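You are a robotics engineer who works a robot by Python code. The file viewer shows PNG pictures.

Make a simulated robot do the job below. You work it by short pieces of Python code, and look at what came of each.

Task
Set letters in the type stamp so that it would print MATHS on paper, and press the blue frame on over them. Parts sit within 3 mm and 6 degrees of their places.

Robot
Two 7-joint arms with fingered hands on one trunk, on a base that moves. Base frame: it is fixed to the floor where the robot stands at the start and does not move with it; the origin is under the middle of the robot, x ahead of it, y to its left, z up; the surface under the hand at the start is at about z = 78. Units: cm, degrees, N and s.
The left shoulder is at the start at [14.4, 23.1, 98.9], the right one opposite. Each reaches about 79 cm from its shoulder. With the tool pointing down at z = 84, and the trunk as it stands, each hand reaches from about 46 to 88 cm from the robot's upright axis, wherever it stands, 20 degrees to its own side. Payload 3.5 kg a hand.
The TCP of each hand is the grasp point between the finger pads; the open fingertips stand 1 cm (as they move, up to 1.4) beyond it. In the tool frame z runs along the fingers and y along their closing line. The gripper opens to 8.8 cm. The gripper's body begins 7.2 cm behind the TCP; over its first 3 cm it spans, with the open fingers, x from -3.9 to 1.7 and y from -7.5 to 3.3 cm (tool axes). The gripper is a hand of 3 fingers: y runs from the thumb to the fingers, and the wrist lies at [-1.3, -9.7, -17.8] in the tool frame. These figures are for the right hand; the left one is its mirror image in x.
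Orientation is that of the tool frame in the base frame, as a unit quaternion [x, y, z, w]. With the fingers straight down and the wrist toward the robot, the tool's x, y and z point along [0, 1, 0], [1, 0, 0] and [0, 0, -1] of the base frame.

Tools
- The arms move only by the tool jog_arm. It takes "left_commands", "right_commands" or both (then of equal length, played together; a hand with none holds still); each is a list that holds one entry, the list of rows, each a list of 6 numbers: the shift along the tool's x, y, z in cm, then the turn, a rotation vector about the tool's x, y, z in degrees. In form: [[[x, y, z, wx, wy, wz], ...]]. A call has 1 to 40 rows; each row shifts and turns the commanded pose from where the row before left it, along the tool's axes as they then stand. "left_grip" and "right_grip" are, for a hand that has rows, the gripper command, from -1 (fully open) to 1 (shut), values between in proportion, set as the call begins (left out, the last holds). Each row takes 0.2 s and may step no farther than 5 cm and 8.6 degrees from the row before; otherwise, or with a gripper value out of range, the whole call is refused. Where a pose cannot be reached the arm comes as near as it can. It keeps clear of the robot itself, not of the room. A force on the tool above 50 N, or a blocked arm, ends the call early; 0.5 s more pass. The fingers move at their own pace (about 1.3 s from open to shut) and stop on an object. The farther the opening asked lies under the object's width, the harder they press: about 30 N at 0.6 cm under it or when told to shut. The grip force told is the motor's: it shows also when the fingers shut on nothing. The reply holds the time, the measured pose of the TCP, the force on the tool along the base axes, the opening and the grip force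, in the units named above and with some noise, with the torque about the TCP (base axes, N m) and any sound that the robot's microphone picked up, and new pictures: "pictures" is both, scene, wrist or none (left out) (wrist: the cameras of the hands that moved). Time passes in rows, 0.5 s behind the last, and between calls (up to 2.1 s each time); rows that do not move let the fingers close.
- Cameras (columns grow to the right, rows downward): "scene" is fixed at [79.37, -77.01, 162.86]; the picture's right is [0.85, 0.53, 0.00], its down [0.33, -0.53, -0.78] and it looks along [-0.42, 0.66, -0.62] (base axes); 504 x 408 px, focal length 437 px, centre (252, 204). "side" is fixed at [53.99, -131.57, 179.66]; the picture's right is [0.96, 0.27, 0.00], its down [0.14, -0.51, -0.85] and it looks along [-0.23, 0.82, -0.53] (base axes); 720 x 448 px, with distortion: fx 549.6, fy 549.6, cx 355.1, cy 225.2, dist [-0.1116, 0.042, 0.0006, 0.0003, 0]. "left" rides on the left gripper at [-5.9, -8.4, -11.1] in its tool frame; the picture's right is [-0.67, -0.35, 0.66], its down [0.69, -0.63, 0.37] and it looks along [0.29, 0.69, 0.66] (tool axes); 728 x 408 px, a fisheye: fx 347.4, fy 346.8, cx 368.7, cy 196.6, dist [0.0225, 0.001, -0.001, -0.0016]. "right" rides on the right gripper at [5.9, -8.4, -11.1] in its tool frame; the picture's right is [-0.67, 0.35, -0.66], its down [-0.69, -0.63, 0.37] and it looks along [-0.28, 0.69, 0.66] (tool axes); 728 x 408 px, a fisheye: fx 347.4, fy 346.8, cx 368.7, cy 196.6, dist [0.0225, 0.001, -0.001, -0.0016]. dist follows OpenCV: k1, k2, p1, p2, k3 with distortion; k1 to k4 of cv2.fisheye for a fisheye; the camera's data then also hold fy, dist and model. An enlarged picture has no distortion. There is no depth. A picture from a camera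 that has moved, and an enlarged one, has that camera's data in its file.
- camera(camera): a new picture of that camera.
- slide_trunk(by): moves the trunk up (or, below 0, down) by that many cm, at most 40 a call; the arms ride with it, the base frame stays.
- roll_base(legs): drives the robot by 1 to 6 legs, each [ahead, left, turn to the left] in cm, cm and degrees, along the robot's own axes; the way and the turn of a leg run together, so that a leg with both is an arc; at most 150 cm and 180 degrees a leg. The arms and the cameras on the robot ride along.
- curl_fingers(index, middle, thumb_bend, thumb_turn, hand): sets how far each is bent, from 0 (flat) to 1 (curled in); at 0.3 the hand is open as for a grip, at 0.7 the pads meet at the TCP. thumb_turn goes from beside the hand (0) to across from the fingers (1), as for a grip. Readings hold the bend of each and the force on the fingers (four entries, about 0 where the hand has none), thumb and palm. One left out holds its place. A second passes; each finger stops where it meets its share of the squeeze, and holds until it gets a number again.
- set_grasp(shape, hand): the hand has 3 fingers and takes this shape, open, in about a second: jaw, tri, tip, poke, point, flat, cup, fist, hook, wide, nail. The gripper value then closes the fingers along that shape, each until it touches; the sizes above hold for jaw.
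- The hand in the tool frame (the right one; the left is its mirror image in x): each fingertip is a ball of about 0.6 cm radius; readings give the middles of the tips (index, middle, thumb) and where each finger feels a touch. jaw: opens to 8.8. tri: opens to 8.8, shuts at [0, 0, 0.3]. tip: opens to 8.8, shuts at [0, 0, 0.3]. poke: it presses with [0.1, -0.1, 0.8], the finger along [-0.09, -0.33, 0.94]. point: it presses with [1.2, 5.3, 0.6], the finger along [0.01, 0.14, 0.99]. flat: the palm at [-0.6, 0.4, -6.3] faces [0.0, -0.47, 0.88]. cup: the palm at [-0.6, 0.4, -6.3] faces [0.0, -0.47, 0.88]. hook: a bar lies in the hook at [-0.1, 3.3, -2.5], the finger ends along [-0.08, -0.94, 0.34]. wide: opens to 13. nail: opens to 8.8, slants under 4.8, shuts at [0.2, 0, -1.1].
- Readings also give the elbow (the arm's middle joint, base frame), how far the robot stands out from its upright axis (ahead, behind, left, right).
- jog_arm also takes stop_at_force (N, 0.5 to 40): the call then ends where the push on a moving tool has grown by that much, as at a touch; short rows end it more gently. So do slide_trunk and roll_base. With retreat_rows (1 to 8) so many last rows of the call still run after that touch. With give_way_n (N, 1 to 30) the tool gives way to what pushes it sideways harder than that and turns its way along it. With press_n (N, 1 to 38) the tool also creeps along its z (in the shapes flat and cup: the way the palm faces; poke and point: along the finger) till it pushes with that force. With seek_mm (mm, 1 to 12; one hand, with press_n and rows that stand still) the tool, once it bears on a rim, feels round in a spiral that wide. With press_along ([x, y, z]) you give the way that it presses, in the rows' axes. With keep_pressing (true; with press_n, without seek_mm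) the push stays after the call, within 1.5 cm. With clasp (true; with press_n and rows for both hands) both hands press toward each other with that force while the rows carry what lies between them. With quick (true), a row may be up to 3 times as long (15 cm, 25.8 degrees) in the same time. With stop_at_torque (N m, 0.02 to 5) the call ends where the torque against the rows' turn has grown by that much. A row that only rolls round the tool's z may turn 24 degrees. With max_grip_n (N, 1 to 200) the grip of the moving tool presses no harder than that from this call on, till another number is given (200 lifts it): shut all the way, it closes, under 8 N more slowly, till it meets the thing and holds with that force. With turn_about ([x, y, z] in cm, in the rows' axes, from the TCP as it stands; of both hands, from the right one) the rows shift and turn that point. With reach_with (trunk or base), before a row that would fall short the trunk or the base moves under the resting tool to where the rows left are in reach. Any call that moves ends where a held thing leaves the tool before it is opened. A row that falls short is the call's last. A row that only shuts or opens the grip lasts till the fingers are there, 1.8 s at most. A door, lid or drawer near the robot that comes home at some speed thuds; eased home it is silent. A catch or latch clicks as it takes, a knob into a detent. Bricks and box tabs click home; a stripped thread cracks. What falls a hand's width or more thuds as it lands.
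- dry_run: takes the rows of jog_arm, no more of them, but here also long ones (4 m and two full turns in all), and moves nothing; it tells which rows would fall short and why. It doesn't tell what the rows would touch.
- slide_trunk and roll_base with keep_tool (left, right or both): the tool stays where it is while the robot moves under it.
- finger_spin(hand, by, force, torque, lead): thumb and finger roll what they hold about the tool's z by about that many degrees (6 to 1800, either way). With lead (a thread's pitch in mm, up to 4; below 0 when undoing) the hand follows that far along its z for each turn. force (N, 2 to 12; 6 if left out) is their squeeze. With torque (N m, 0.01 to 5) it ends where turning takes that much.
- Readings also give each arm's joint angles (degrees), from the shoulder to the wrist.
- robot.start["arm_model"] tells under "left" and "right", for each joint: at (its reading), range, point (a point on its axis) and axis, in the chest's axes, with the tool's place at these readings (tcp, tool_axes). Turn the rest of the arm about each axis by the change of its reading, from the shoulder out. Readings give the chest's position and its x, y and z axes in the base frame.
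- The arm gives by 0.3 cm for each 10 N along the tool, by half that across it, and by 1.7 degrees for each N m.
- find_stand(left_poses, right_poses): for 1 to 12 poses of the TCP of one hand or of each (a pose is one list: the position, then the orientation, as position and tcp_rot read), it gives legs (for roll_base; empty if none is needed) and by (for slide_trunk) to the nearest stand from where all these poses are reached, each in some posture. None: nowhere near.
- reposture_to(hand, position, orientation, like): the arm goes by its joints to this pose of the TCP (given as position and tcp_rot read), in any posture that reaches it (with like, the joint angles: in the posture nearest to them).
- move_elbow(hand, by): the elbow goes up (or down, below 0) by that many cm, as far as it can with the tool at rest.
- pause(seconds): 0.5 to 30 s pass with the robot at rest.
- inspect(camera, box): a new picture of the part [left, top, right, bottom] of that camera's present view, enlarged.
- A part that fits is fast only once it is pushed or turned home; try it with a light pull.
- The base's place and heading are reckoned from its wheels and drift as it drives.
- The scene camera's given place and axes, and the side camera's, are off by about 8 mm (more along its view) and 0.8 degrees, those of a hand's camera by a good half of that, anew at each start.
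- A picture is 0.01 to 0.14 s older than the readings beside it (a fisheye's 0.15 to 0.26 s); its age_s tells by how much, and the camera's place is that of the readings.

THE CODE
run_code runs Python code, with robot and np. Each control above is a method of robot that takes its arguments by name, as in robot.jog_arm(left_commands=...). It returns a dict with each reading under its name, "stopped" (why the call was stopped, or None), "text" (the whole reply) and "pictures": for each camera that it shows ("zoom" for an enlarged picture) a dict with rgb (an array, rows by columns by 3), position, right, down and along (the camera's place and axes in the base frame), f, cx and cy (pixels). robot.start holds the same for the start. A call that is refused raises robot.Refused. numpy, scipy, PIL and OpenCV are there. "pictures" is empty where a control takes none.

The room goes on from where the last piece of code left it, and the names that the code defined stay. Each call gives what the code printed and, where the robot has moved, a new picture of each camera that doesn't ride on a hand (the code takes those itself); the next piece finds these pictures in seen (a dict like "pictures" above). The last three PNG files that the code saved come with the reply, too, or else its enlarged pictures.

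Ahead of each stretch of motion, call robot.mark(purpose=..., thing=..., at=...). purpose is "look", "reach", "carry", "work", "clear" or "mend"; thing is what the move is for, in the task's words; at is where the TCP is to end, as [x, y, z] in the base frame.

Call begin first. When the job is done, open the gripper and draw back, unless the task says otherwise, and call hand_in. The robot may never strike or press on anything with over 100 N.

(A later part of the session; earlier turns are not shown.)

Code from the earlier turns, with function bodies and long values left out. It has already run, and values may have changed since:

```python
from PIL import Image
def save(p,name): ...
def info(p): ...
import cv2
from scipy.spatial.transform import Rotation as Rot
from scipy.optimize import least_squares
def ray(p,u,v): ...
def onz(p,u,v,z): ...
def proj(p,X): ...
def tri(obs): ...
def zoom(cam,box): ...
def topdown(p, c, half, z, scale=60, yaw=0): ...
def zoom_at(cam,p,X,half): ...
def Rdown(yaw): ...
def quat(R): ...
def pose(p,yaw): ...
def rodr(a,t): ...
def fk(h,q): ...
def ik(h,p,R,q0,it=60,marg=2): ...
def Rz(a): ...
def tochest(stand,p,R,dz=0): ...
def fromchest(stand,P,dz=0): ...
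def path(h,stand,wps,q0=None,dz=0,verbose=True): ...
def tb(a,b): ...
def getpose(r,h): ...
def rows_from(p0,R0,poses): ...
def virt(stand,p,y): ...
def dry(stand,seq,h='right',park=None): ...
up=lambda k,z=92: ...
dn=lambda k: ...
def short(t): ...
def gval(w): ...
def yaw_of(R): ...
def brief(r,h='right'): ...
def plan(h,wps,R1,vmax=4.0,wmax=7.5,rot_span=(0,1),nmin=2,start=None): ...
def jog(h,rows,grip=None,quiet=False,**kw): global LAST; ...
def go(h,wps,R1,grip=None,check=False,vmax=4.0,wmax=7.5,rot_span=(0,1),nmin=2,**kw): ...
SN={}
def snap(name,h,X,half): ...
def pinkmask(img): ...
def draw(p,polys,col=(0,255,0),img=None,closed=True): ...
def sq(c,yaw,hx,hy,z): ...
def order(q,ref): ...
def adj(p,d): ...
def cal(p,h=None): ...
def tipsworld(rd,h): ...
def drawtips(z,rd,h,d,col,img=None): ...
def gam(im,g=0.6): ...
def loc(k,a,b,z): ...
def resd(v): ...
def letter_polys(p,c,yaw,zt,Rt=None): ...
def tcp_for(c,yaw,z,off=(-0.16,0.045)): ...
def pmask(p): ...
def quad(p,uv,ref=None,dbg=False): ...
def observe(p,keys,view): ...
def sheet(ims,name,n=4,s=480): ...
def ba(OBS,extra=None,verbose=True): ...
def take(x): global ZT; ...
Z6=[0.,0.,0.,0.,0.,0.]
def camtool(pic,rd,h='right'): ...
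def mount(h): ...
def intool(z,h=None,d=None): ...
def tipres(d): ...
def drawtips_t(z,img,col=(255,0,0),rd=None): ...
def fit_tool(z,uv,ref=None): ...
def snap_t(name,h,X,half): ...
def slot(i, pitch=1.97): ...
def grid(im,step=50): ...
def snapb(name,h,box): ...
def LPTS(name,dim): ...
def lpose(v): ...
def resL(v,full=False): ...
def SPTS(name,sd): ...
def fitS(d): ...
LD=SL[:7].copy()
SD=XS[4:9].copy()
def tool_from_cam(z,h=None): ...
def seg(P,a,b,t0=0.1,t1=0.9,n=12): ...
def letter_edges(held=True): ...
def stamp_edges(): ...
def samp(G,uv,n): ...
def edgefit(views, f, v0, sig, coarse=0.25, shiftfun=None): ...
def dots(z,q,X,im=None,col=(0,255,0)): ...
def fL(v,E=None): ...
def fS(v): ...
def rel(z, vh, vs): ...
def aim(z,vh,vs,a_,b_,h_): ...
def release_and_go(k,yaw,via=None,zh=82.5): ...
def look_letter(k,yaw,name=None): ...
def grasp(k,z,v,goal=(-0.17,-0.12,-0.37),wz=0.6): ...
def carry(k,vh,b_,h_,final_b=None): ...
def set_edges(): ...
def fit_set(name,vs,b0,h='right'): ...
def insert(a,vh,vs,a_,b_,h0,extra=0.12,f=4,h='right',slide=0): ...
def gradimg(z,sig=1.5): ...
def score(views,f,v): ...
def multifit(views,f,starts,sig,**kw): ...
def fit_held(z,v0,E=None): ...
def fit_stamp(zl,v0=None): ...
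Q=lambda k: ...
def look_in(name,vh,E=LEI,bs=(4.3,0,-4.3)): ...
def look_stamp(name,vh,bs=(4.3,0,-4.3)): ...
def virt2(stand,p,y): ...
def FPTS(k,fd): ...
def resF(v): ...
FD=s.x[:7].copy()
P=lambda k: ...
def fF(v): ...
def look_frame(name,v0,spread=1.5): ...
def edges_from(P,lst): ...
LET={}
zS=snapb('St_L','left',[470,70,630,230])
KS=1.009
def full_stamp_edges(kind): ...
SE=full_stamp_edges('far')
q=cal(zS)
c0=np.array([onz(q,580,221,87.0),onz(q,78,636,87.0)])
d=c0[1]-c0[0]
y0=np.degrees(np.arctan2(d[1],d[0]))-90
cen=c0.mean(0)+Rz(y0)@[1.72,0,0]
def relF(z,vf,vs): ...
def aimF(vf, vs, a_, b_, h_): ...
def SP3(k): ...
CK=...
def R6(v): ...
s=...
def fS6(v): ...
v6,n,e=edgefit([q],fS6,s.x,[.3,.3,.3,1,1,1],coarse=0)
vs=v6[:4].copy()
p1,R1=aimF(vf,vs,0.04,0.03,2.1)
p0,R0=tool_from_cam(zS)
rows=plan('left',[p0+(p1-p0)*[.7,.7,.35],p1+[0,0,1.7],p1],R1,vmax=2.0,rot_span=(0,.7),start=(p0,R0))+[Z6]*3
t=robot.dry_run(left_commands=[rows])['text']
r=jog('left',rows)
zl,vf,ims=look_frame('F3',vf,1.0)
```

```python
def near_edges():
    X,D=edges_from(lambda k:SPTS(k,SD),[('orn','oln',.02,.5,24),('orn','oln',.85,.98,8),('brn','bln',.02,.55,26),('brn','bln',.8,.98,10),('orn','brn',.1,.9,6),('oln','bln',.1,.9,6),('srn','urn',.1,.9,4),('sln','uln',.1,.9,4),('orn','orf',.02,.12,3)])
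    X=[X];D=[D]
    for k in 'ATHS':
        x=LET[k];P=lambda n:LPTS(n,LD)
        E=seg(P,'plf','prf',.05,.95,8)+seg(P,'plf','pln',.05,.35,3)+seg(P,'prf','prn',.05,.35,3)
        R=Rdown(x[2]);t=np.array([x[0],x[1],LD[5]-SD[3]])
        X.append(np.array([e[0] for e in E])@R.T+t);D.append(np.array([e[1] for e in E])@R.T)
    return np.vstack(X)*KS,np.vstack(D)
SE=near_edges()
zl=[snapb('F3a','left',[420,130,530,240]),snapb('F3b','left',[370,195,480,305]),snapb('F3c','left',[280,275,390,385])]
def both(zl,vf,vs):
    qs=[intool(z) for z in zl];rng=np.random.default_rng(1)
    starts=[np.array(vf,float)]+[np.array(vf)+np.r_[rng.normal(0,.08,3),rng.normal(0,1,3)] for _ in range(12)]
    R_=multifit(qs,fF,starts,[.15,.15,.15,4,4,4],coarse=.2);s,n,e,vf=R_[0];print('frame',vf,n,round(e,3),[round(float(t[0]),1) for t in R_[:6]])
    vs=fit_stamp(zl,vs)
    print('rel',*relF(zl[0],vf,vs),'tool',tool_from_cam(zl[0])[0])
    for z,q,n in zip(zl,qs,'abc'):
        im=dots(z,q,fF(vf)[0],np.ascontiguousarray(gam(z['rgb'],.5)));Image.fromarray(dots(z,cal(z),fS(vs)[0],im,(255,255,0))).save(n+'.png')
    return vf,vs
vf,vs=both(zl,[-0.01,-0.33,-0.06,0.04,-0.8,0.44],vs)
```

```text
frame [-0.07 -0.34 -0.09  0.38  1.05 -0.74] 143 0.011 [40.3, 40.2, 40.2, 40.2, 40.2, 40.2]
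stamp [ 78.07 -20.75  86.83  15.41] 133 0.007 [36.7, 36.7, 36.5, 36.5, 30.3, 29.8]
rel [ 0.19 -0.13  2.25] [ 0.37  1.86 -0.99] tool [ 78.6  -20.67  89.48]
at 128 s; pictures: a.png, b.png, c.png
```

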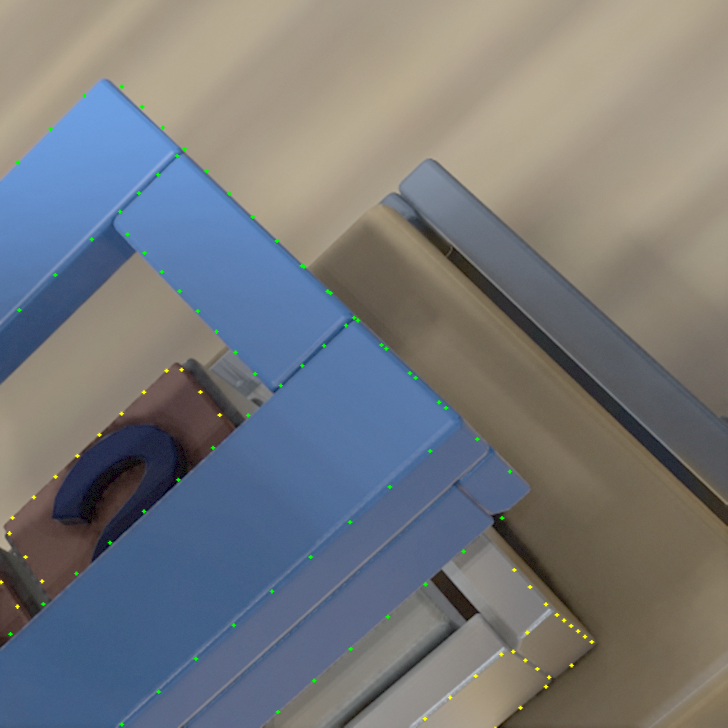

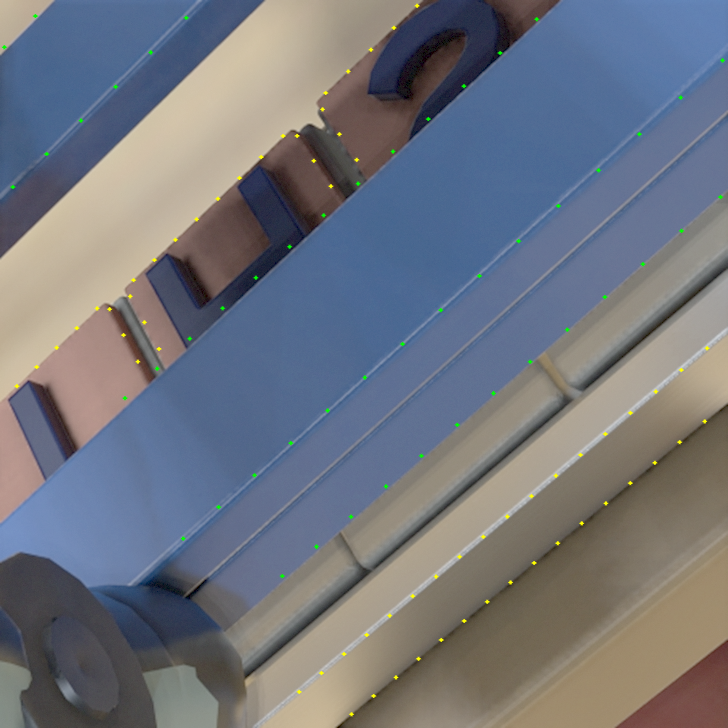

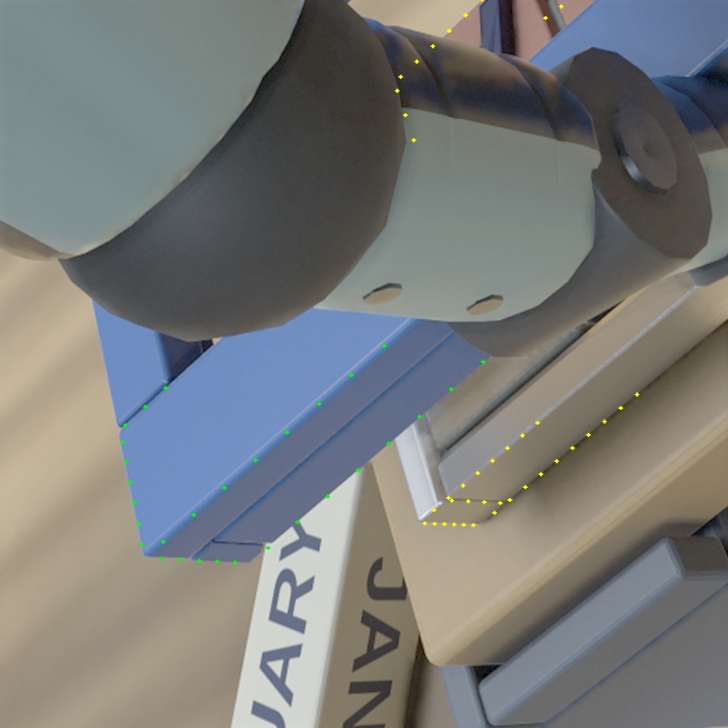

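```python
CF3={'F3a':dict(omf=(105,78),omn=(461,420),bmn=(530,489),mmn=(490,448),wmf=(113,222),wmn=(275,391),smf=(181,152),smn=(354,318),jmn=(456,483),kmn=(494,522)),
     'F3c':dict(opn=(146,556),bpn=(250,563),mpn=(192,560),spn=(120,428),wpn=(168,386),jpn=(213,541),kpn=(268,543))}
def rF(v):
    t,R=lpose(v);return np.concatenate([(proj(intool(SN[n]),np.array([FPTS(k,FD) for k in CF3[n]])@R.T+t)-np.array(list(CF3[n].values()))).ravel() for n in CF3])
s=least_squares(rF,vf);print(s.x,s.fun)
qs=[intool(z) for z in zl]
v,n,e=edgefit(qs,fF,s.x,[.1,.1,.1,2,2,2],coarse=0);print(v,n,e,score(qs,fF,v),score(qs,fF,s.x))
print('rel clicks',*relF(zl[0],s.x,vs));print('rel edges',*relF(zl[0],v,vs))
vfc=s.x;vf=v
sheet([dots(z,q,fF(v)[0],np.ascontiguousarray(gam(z['rgb'],.5))) for z,q in zip(zl,qs)],'a.png',3,640)
# scene camera check
zsc=zoom('scene',[380,325,430,375]);Image.fromarray(grid(gam(cv2.resize(zsc['rgb'],None,fx=2,fy=2,interpolation=cv2.INTER_CUBIC),.55))).save('b.png')
```

```text
[-0.06 -0.27 -0.02  0.06  1.99 -1.39] [ 0.7  -0.44 -0.54  0.58 -3.07  0.82  1.    4.39 -0.42 -1.07 -1.67  0.26  2.12  0.42 -0.3  -0.64  1.56 -1.2   0.37 -3.88 -0.82  1.01 -1.25 -0.28  0.48 -0.38
 -1.43  1.69  2.   -3.6   0.33  0.29  1.29  1.88]
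[-0.07 -0.34 -0.09  0.44  1.12 -0.78] 143 0.011764669387623217 40.197058588075535 37.15202049644083
rel clicks [ 0.26 -0.11  2.18] [ 0.04  2.81 -1.64]
rel edges [ 0.19 -0.13  2.26] [ 0.42  1.93 -1.03]
at 130 s; pictures: a.png, b.png
```

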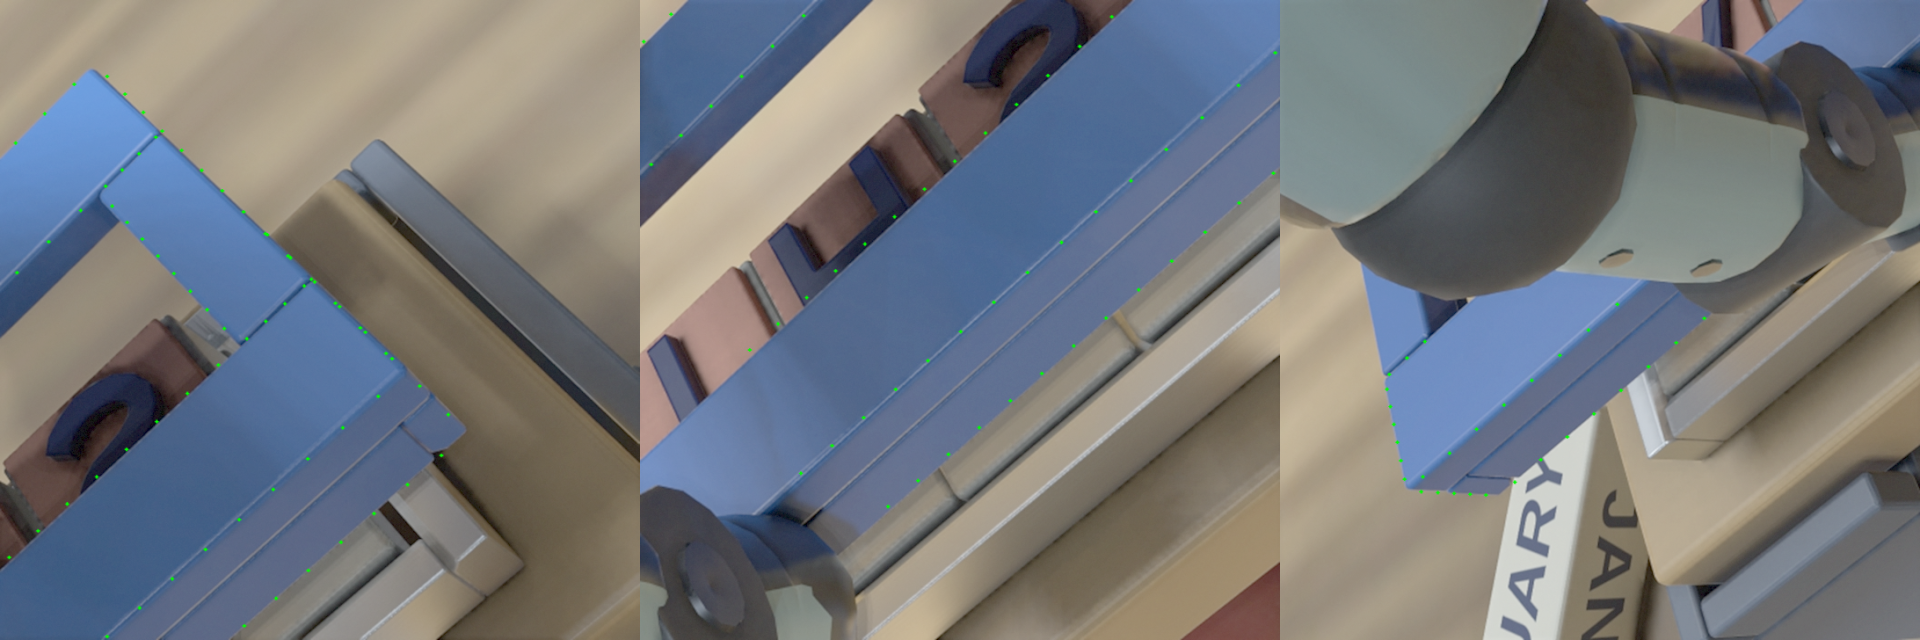

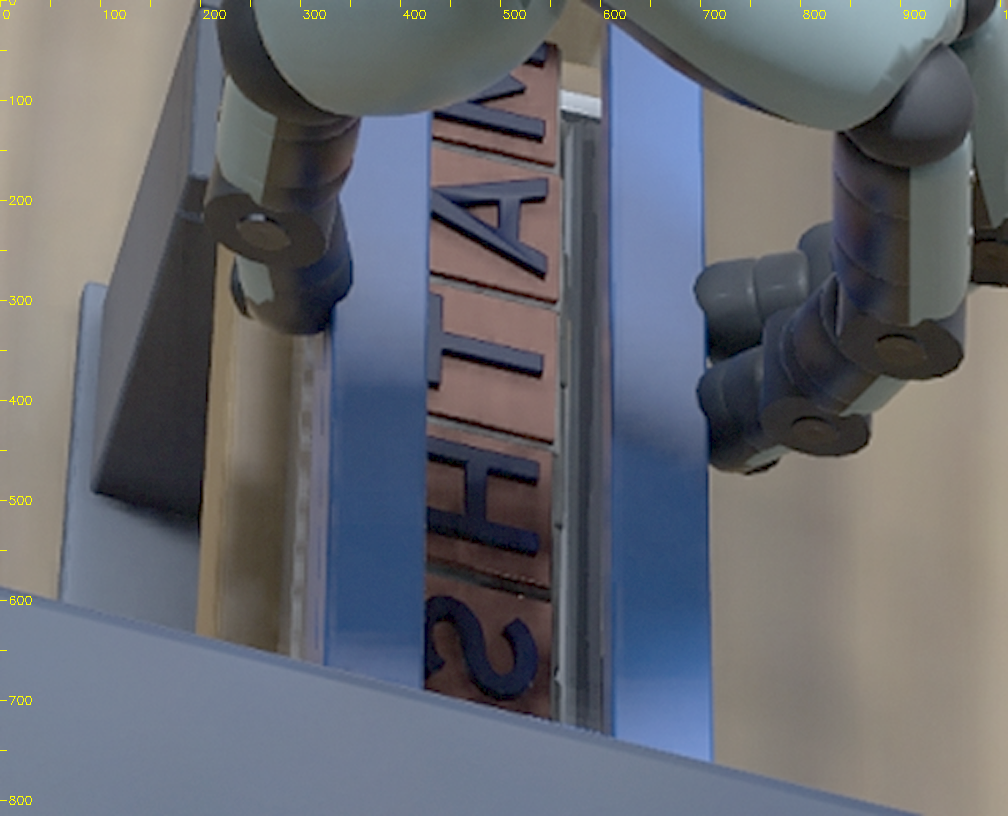

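```python
zl2_=[snapb('F4a','left',[420,130,530,240]),snapb('F4b','left',[370,195,480,305]),snapb('F4c','left',[280,275,390,385])]
def bluemask(z):
    f=cv2.GaussianBlur(z['rgb'].astype(np.float32),(0,0),1.0);return np.clip((f[...,2]-f[...,0])/(f[...,2]+f[...,0]+5)/0.25,0,1)
ims=[]
for z0,z1_ in zip(zl,zl2_):
    m0,m1=bluemask(z0),bluemask(z1_);ims.append((np.dstack([m0,m1,m1])*255).astype(np.uint8));print(z0['position'],z1_['position'],z0['cx'],z1_['cx'])
sheet(ims,'a.png',3,640)
zsc=zoom('scene',[380,325,430,375])
def scene_check(vs,h,padline,winR,winL):
    # lines are given in the 2x enlarged picture; returns the frame's offset from the letters at both ends
    def ab(uv,hh): return (Rz(vs[3]).T@(onz(zsc,uv[0]/2,uv[1]/2,vs[2]+hh)-vs[:3]))[:2]
    P=np.array([ab(u,(LD[5]-SD[3])*KS) for u in padline]);Rr=np.array([ab(u,h+FD[3]) for u in winR]);Ll=np.array([ab(u,h+FD[3]) for u in winL])
    f=lambda L,b:np.polyval(np.polyfit(L[:,1],L[:,0],1),b);print(P,Rr,Ll)
    for b in (P[0,1],P[1,1]):print('b',round(b,1),'window centre - pad centre',round((f(Rr,b)+f(Ll,b))/2-(f(P,b)-LD[6]*KS),3),'window',round(f(Rr,b)-f(Ll,b),3))
scene_check(vs,2.2,[(557,50),(551,715)],[(609,30),(615,735)],[(432,130),(423,685)])
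Image.fromarray(grid(gam(cv2.resize(zsc['rgb'],None,fx=2,fy=2,interpolation=cv2.INTER_CUBIC),.55))).save('b.png')
```

```text
[ 72.11 -28.78 100.47] [ 72.11 -28.78 100.47] -304.7 -304.7
[ 72.11 -28.78 100.47] [ 72.11 -28.78 100.47] -7.8 -7.8
[ 72.11 -28.78 100.47] [ 72.11 -28.78 100.47] 573.3 573.3
[[ 0.95  5.74]
 [ 1.1  -3.58]] [[ 1.3   5.19]
 [ 1.53 -4.51]] [[-0.71  3.08]
 [-0.54 -4.5 ]]
b 5.7 window centre - pad centre 0.186 window 2.059
b -3.6 window centre - pad centre 0.257 window 2.073
at 133 s; pictures: a.png, b.png
```

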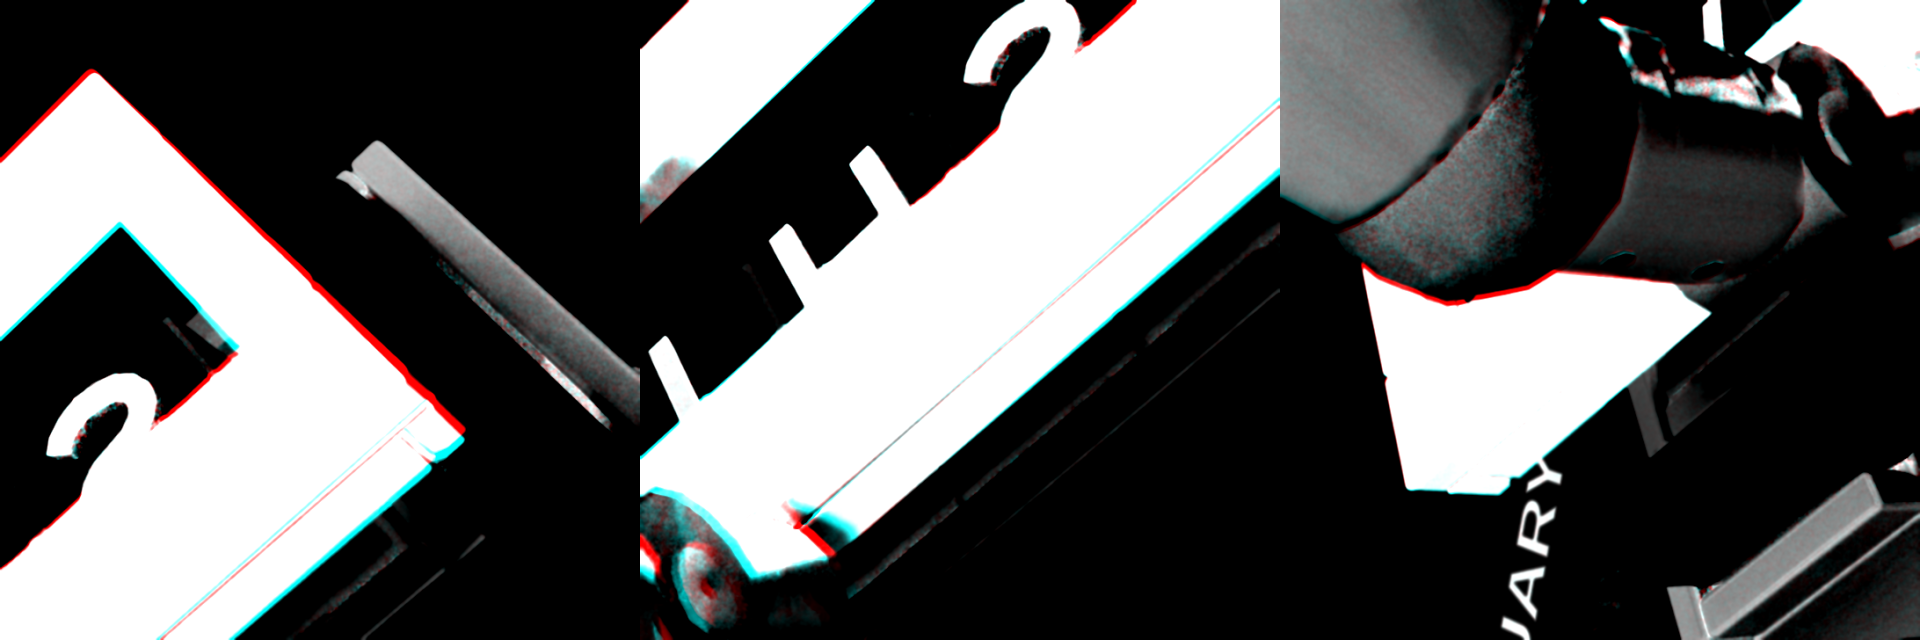

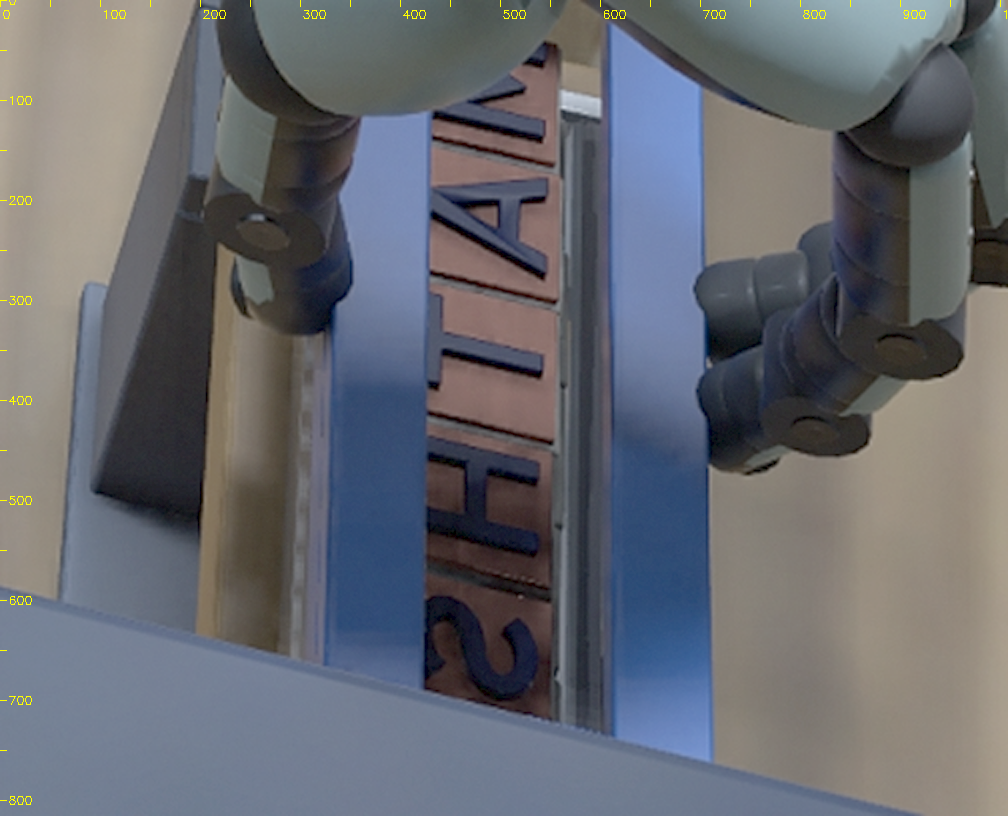

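```python
qs=[intool(z) for z in zl2_]
R_=multifit(qs,fF,[vfc,vf,(vfc+vf)/2],[.1,.1,.1,2,2,2],coarse=0);print([(np.round(t[3],2).tolist(),round(float(t[0]),1)) for t in R_])
vf=(R_[0][3]+vfc+vf)/3;print(vf,relF(zl2_[0],vf,vs))
p0,R0=tool_from_cam(zl2_[0]);p1,R1=aimF(vf,vs,0.02,0.03,1.8)
Rm=Rot.from_rotvec(Rot.from_matrix(R1@R0.T).as_rotvec()*.6).as_matrix()@R0
poses=[(p0+(p1-p0)*[.8,.8,.4],Rm),(p1,R1)]+[(p1-[0,0,d],R1) for d in (.2,.4,.6,.8,1.0,1.1)]
rows=rows_from(p0,R0,poses)+[Z6]*3;print(np.sum(rows,0))
r=jog('left',rows,stop_at_force=3.5);print(r.get('left_mean force'))
zl=[snapb('F5a','left',[420,130,530,240]),snapb('F5b','left',[370,195,480,305]),snapb('F5c','left',[280,275,390,385])]
def near_edges2():
    X,D=edges_from(lambda k:SPTS(k,SD),[('brn','bln',.02,.55,26),('brn','bln',.8,.98,10),('orn','brn',.3,.9,6),('oln','bln',.3,.9,6),('srn','urn',.3,.9,4),('sln','uln',.3,.9,4)])
    X=[X];D=[D]
    for k in 'ATHS':
        x=LET[k];P=lambda n:LPTS(n,LD)
        E=seg(P,'plf','prf',.05,.95,8)+seg(P,'plf','pln',.05,.8,5)+seg(P,'prf','prn',.05,.8,5)
        R=Rdown(x[2]);t=np.array([x[0],x[1],LD[5]-SD[3]])
        X.append(np.array([e[0] for e in E])@R.T+t);D.append(np.array([e[1] for e in E])@R.T)
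    return np.vstack(X)*KS,np.vstack(D)
SE=near_edges2()
vf,vs=both(zl,vf,vs)
```

```text
[([-0.04, -0.35, -0.08, 0.66, 0.85, -0.46], 41.0), ([-0.04, -0.35, -0.07, 0.65, 0.87, -0.48], 40.9), ([-0.04, -0.34, -0.07, 0.64, 0.89, -0.48], 40.9)]
[-0.06 -0.32 -0.06  0.39  1.32 -0.88] (array([ 0.21, -0.11,  2.23]), array([ 0.37,  2.13, -1.12]))
[ 0.18 -0.2   1.53 -0.38 -2.13  1.12]
t 137.0 stop None | left p [ 78.14 -20.37  88.05] yaw 14.70 zaxis [0.015, -0.014, -1.0] F [-0.7, 0.9, -0.3] T [0.0, -0.01, 0.03] w 3.41 g 14.8
   tips [[-0.5, 2.05, 0.26], [0.87, 2.12, 0.35], [0.01, -2.86, 0.21]] ff [8.7, 6.7, 0.0, 0.1, 15.3, 0.1] q [118.6, 35.8, -75.6, 86.1, 100.4, -113.7, 130.3]
[-0.26, 0.04, 0.21]
frame [-0.04 -0.37 -0.09  1.02  0.36 -0.54] 131 0.007 [38.8, 38.8, 38.8, 38.8, 38.8, 38.8]
stamp [ 78.09 -20.63  86.93  15.44] 74 0.002 [21.3, 21.2, 20.2, 19.8, 19.8, 19.2]
rel [-0.17  0.1   0.71] [ 0.4  -0.61  0.26] tool [ 78.25 -20.44  88.04]
at 138 s; pictures: scene, side, a.png, b.png, c.png
```

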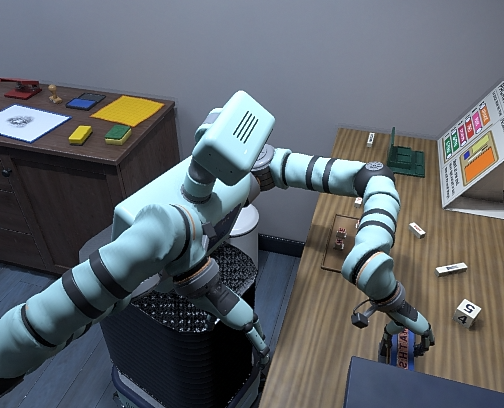

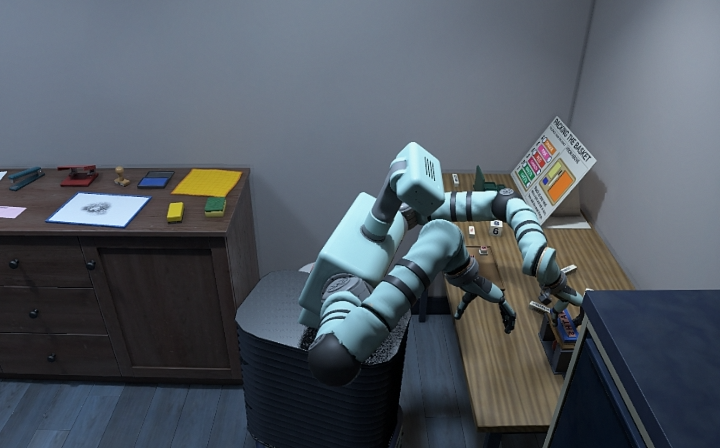

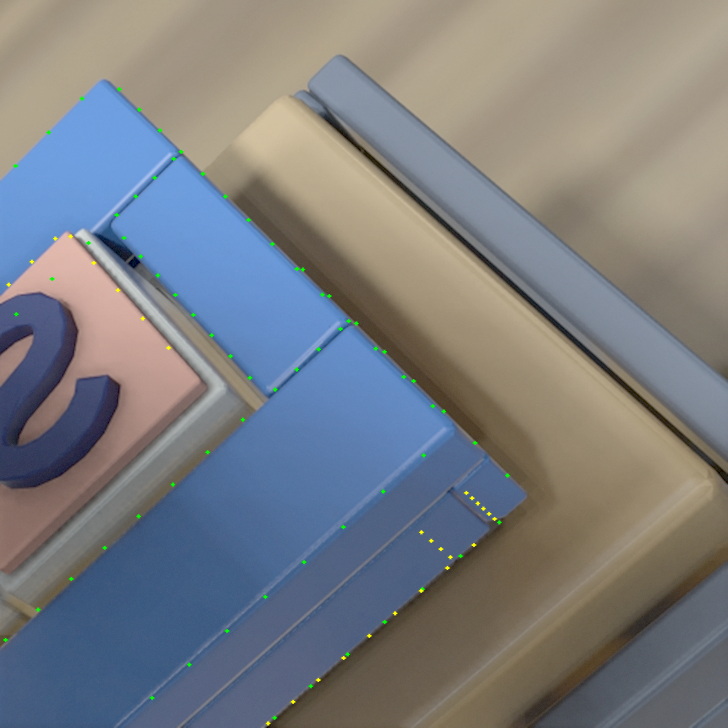

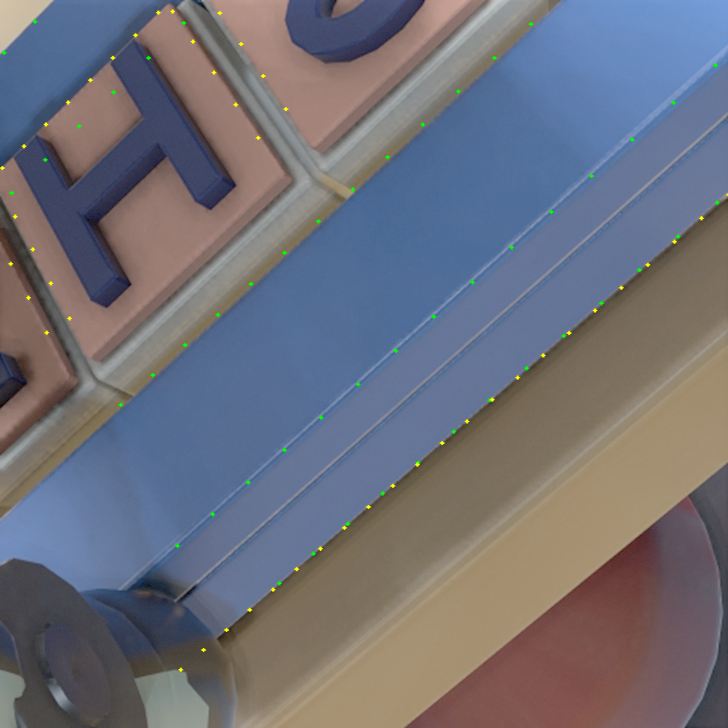

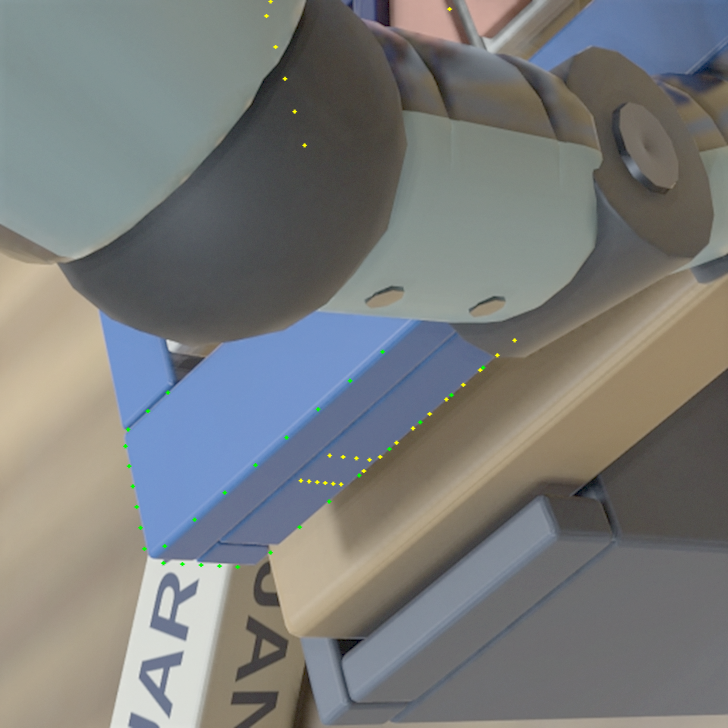

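```python
zsc=zoom('scene',[380,325,430,375])
Image.fromarray(grid(gam(cv2.resize(zsc['rgb'],None,fx=2,fy=2,interpolation=cv2.INTER_CUBIC),.55))).save('a.png')
zr=snapb('R5','right',[100,0,260,110]);Image.fromarray(gam(zr['rgb'],.6)).save('b.png')
zd=zoom('side',[535,300,595,360]);Image.fromarray(gam(zd['rgb'],.55)).save('c.png')
```

```text
at 141 s; pictures: a.png, b.png, c.png
```

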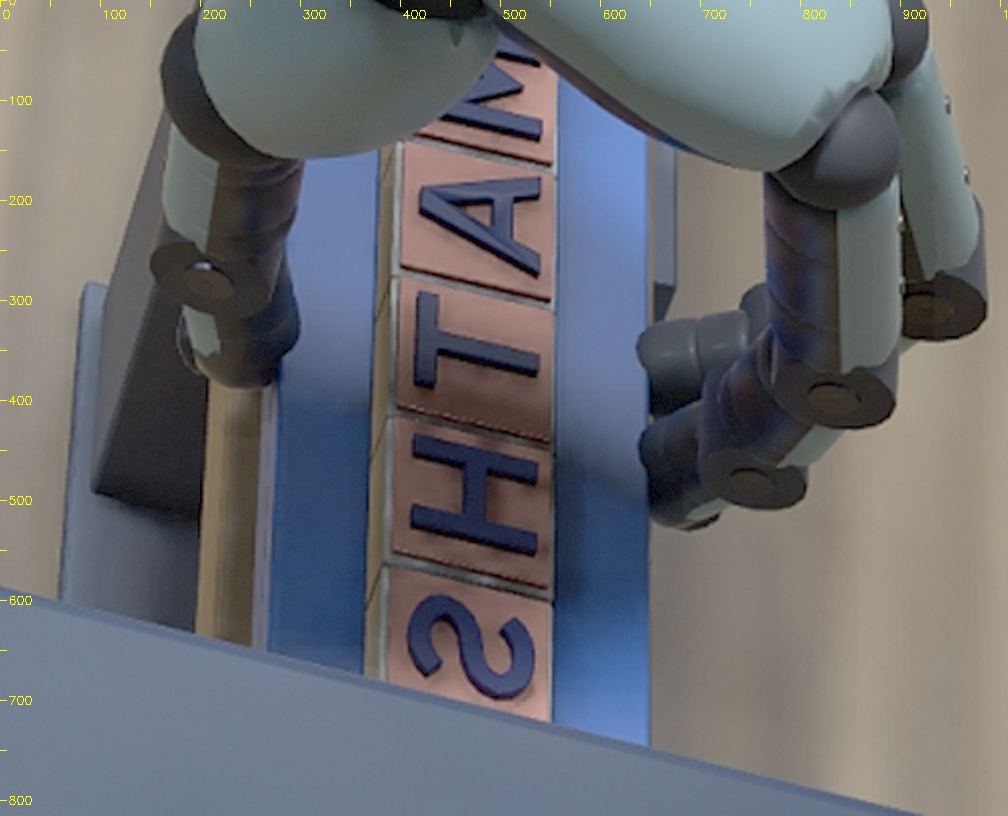

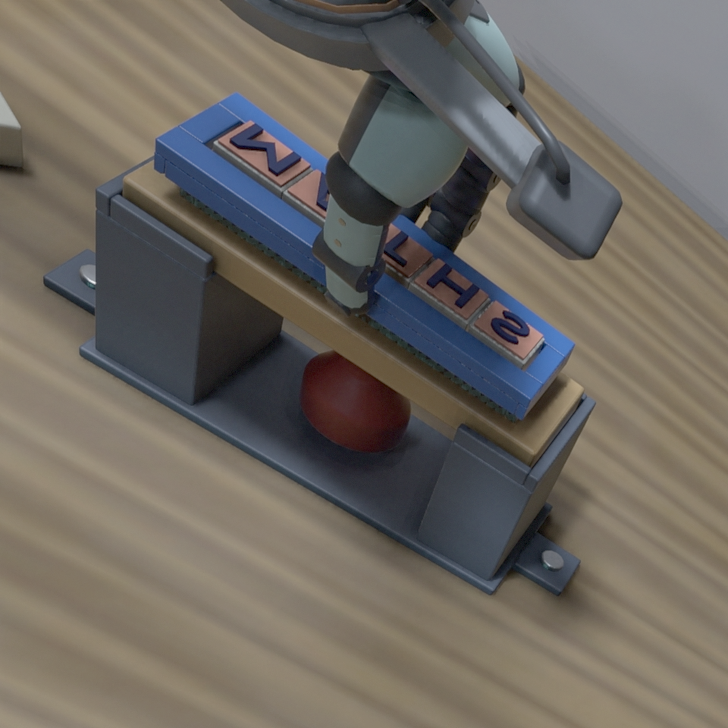

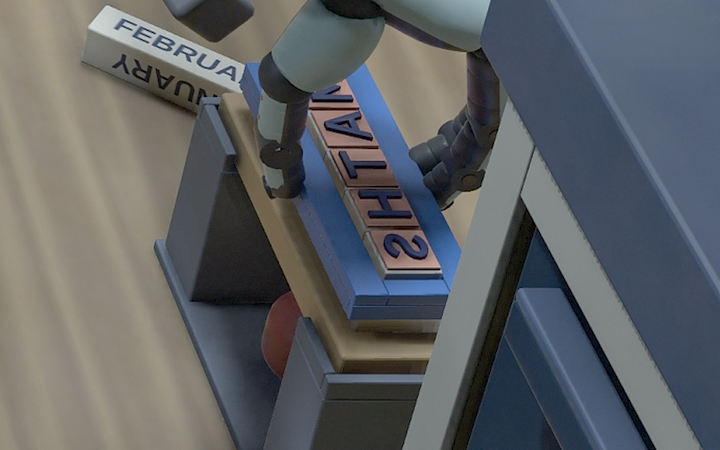

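```python
p0,R0=tool_from_cam(zl[0])
robot.mark(purpose='work',thing='blue frame',at=[float(p0[0]),float(p0[1]),float(p0[2]-.75)])
p1=p0+Rz(vs[3])@[0.09,-0.07,-0.08]
poses=[(p1,R0)]+[(p1-[0,0,d],R0) for d in (.15,.3,.45,.6,.75,.9,1.05,1.2)]
rows=rows_from(p0,R0,poses)+[Z6]*2
r=jog('left',rows,stop_at_force=12);print(r['text'])
zl=[snapb('F6a','left',[420,130,530,240]),snapb('F6b','left',[370,195,480,305]),snapb('F6c','left',[280,275,390,385])]
sheet([gam(z['rgb'],.55) for z in zl],'a.png',3,640);print(tool_from_cam(zl[0])[0])
zr=snapb('R6','right',[120,0,240,90]);Image.fromarray(gam(zr['rgb'],.6)).save('b.png')
zd=zoom('side',[535,300,595,360]);Image.fromarray(gam(zd['rgb'],.55)).save('c.png')
```

```text
t 143.9 stop None | left p [ 78.39 -20.35  87.31] yaw 14.70 zaxis [0.019, -0.017, -1.0] F [-0.3, 0.7, 11.9] T [-0.02, 0.03, 0.0] w 3.48 g 15.2
   tips [[-0.5, 2.05, 0.26], [0.95, 2.12, 0.21], [0.01, -2.86, 0.21]] ff [8.8, 7.3, 0.0, 0.0, 16.0, 0.0] q [117.6, 35.2, -75.8, 85.6, 98.8, -112.6, 129.8]
t: 143.9
left_position: [78.39, -20.35, 87.31]
left_tcp_rot: [0.611, 0.792, -0.001, 0.013]
left_force: [-0.3, 0.7, 11.9]
left_mean force: [-0.1, 0.49, 11.21]
left_wrist_torque: [-0.02, 0.03, 0.0]
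left_grip_width: 3.48
left_grasp_force: 15.2
left_shape: jaw
left_bend: [0.56, 0.57, 0.55, 1.0]
left_finger forces: [8.8, 7.3, 0.0, 0.0, 16.0, 0.0]
left_fingertips: [[-0.5, 2.05, 0.26], [0.95, 2.12, 0.21], [0.01, -2.86, 0.21]]
left_touch: [[-0.5, 1.75, 0.25], [0.91, 1.8, 0.16], [0.03, -2.4, 0.16]]
left_joint angles: [117.6, 35.2, -75.8, 85.6, 98.8, -112.6, 129.8]
left_elbow: [59.73, 6.35, 104.17]
right_position: [56.89, -46.13, 106.12]
right_tcp_rot: [0.725, 0.689, 0.0, 0.002]
right_force: [0.2, 0.6, 0.5]
right_mean force: [0.3, 0.21, 0.2]
right_wrist_torque: [-0.02, 0.0, 0.02]
right_grip_width: 8.03
right_grasp_force: 0.0
right_shape: jaw
right_bend: [0.31, 0.31, 0.35, 0.97]
right_finger forces: [0.1, 0.0, 0.0, 0.0, 0.0, 0.0]
right_fingertips: [[0.55, 4.79, 0.3], [-1.04, 4.89, 0.32], [0.03, -5.04, 0.06]]
right_joint angles: [144.6, 103.6, -73.4, 126.0, -114.8, 114.9, -162.5]
right_elbow: [32.44, -67.78, 110.78]
left joints allow a turn about the tool's z of: [140.0, -60.0]
trunk travel left (down, up): [-7.8, 37.7]
robot x, y, heading: [14.09, -16.9, -3.0]
stands out: [68.9, 26.0, 31.5, 57.1]
chest position: [22.63, -17.27, 98.23]
chest axes: [[0.9297, -0.0477, -0.3653], [0.0516, 0.9987, 0.001], [0.3648, -0.0198, 0.9309]]
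heard: snap
[ 78.36 -20.53  87.25]
at 147 s; pictures: scene, side, a.png, b.png, c.png
```

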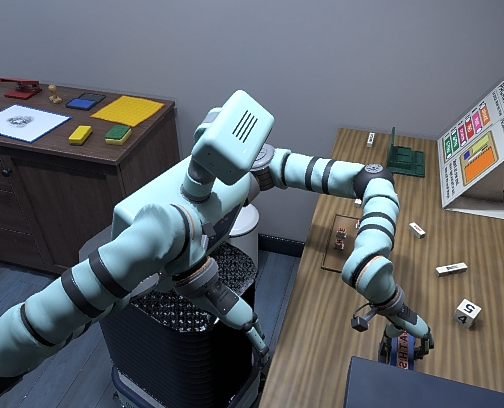

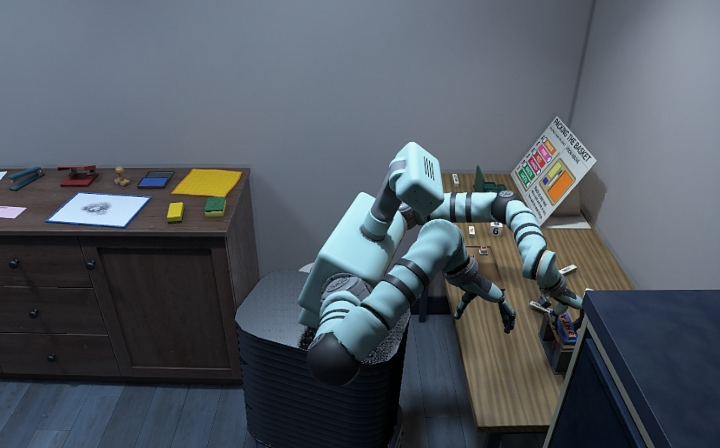

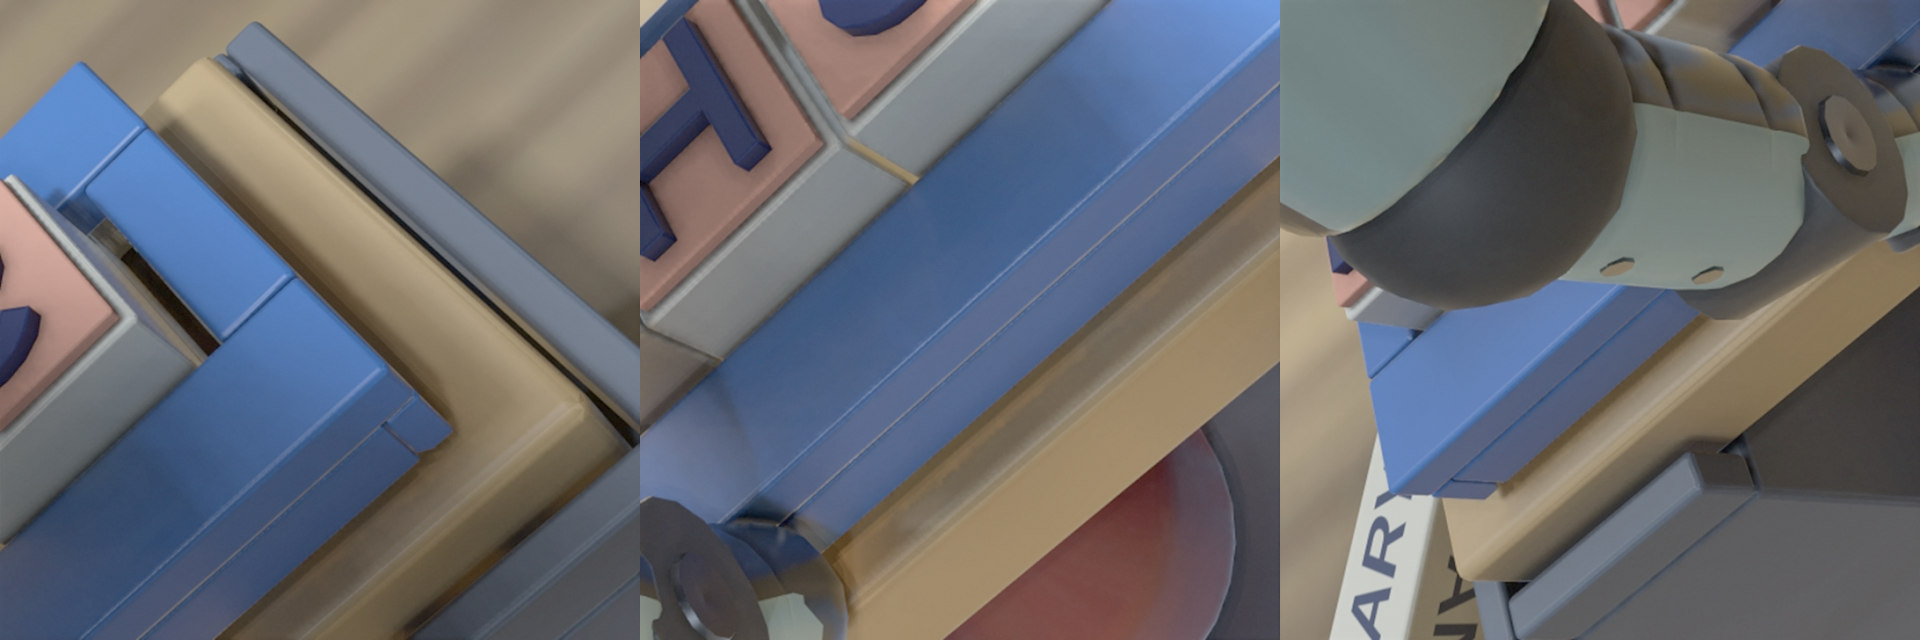

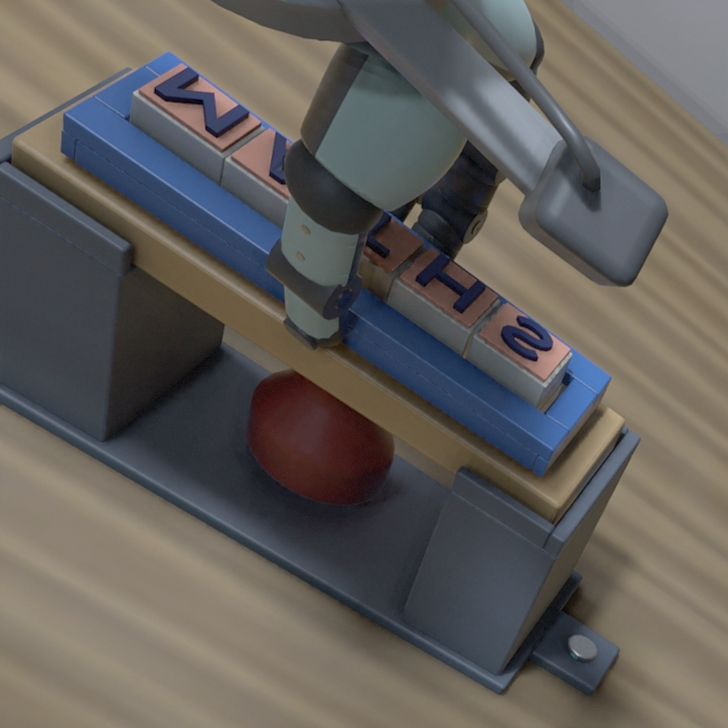

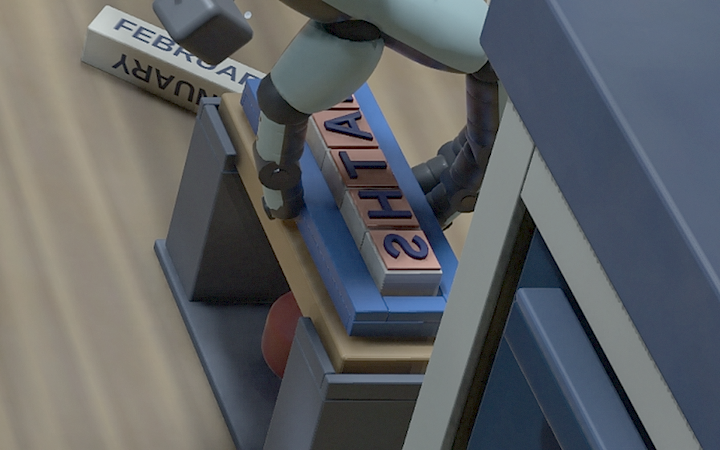

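```python
zl=[snapb('F7a','left',[405,130,525,250]),snapb('F7b','left',[355,190,475,310]),snapb('F7c','left',[280,265,400,385])]
def top_edges():
    X=[];D=[]
    for k in 'ATHS':
        x=LET[k];P=lambda n:LPTS(n,LD);Q=lambda n:np.array(LPTS(n,LD))+[0,0,LD[3]*.6]
        E=seg(P,'plf','prf',.05,.95,8)+seg(Q,'pln','prn',.05,.95,8)+seg(P,'pln','plf',.1,.9,6)+seg(Q,'prn','prf',.1,.9,6)
        R=Rdown(x[2]);t=np.array([0,x[1],LD[5]-SD[3]])
        X.append(np.array([e[0] for e in E])@R.T+t);D.append(np.array([e[1] for e in E])@R.T)
    return np.vstack(X)*KS,np.vstack(D)
SE=top_edges()
vf,vs7=both(zl,vf,vs)
# same from the right camera, which sees both ends
zr=snapb('R7','right',[120,0,240,90]);qr=cal(zr);Image.fromarray(grid(gam(cv2.resize(zr['rgb'],None,fx=1.6,fy=1.6,interpolation=cv2.INTER_CUBIC),.6))).save('d.png')
```

```text
frame [-0.03 -0.39 -0.29  1.69 -0.11 -0.15] 152 0.005 [42.7, 42.6, 42.6, 42.6, 42.6, 42.6]
stamp [ 77.91 -20.69  87.13  15.5 ] 78 0.004 [23.1, 23.1, 22.7, 22.7, 22.0, 18.0]
rel [ 0.07  0.02 -0.06] [ 1.   -1.25  0.68] tool [ 78.36 -20.51  87.27]
at 151 s; pictures: b.png, c.png, d.png
```

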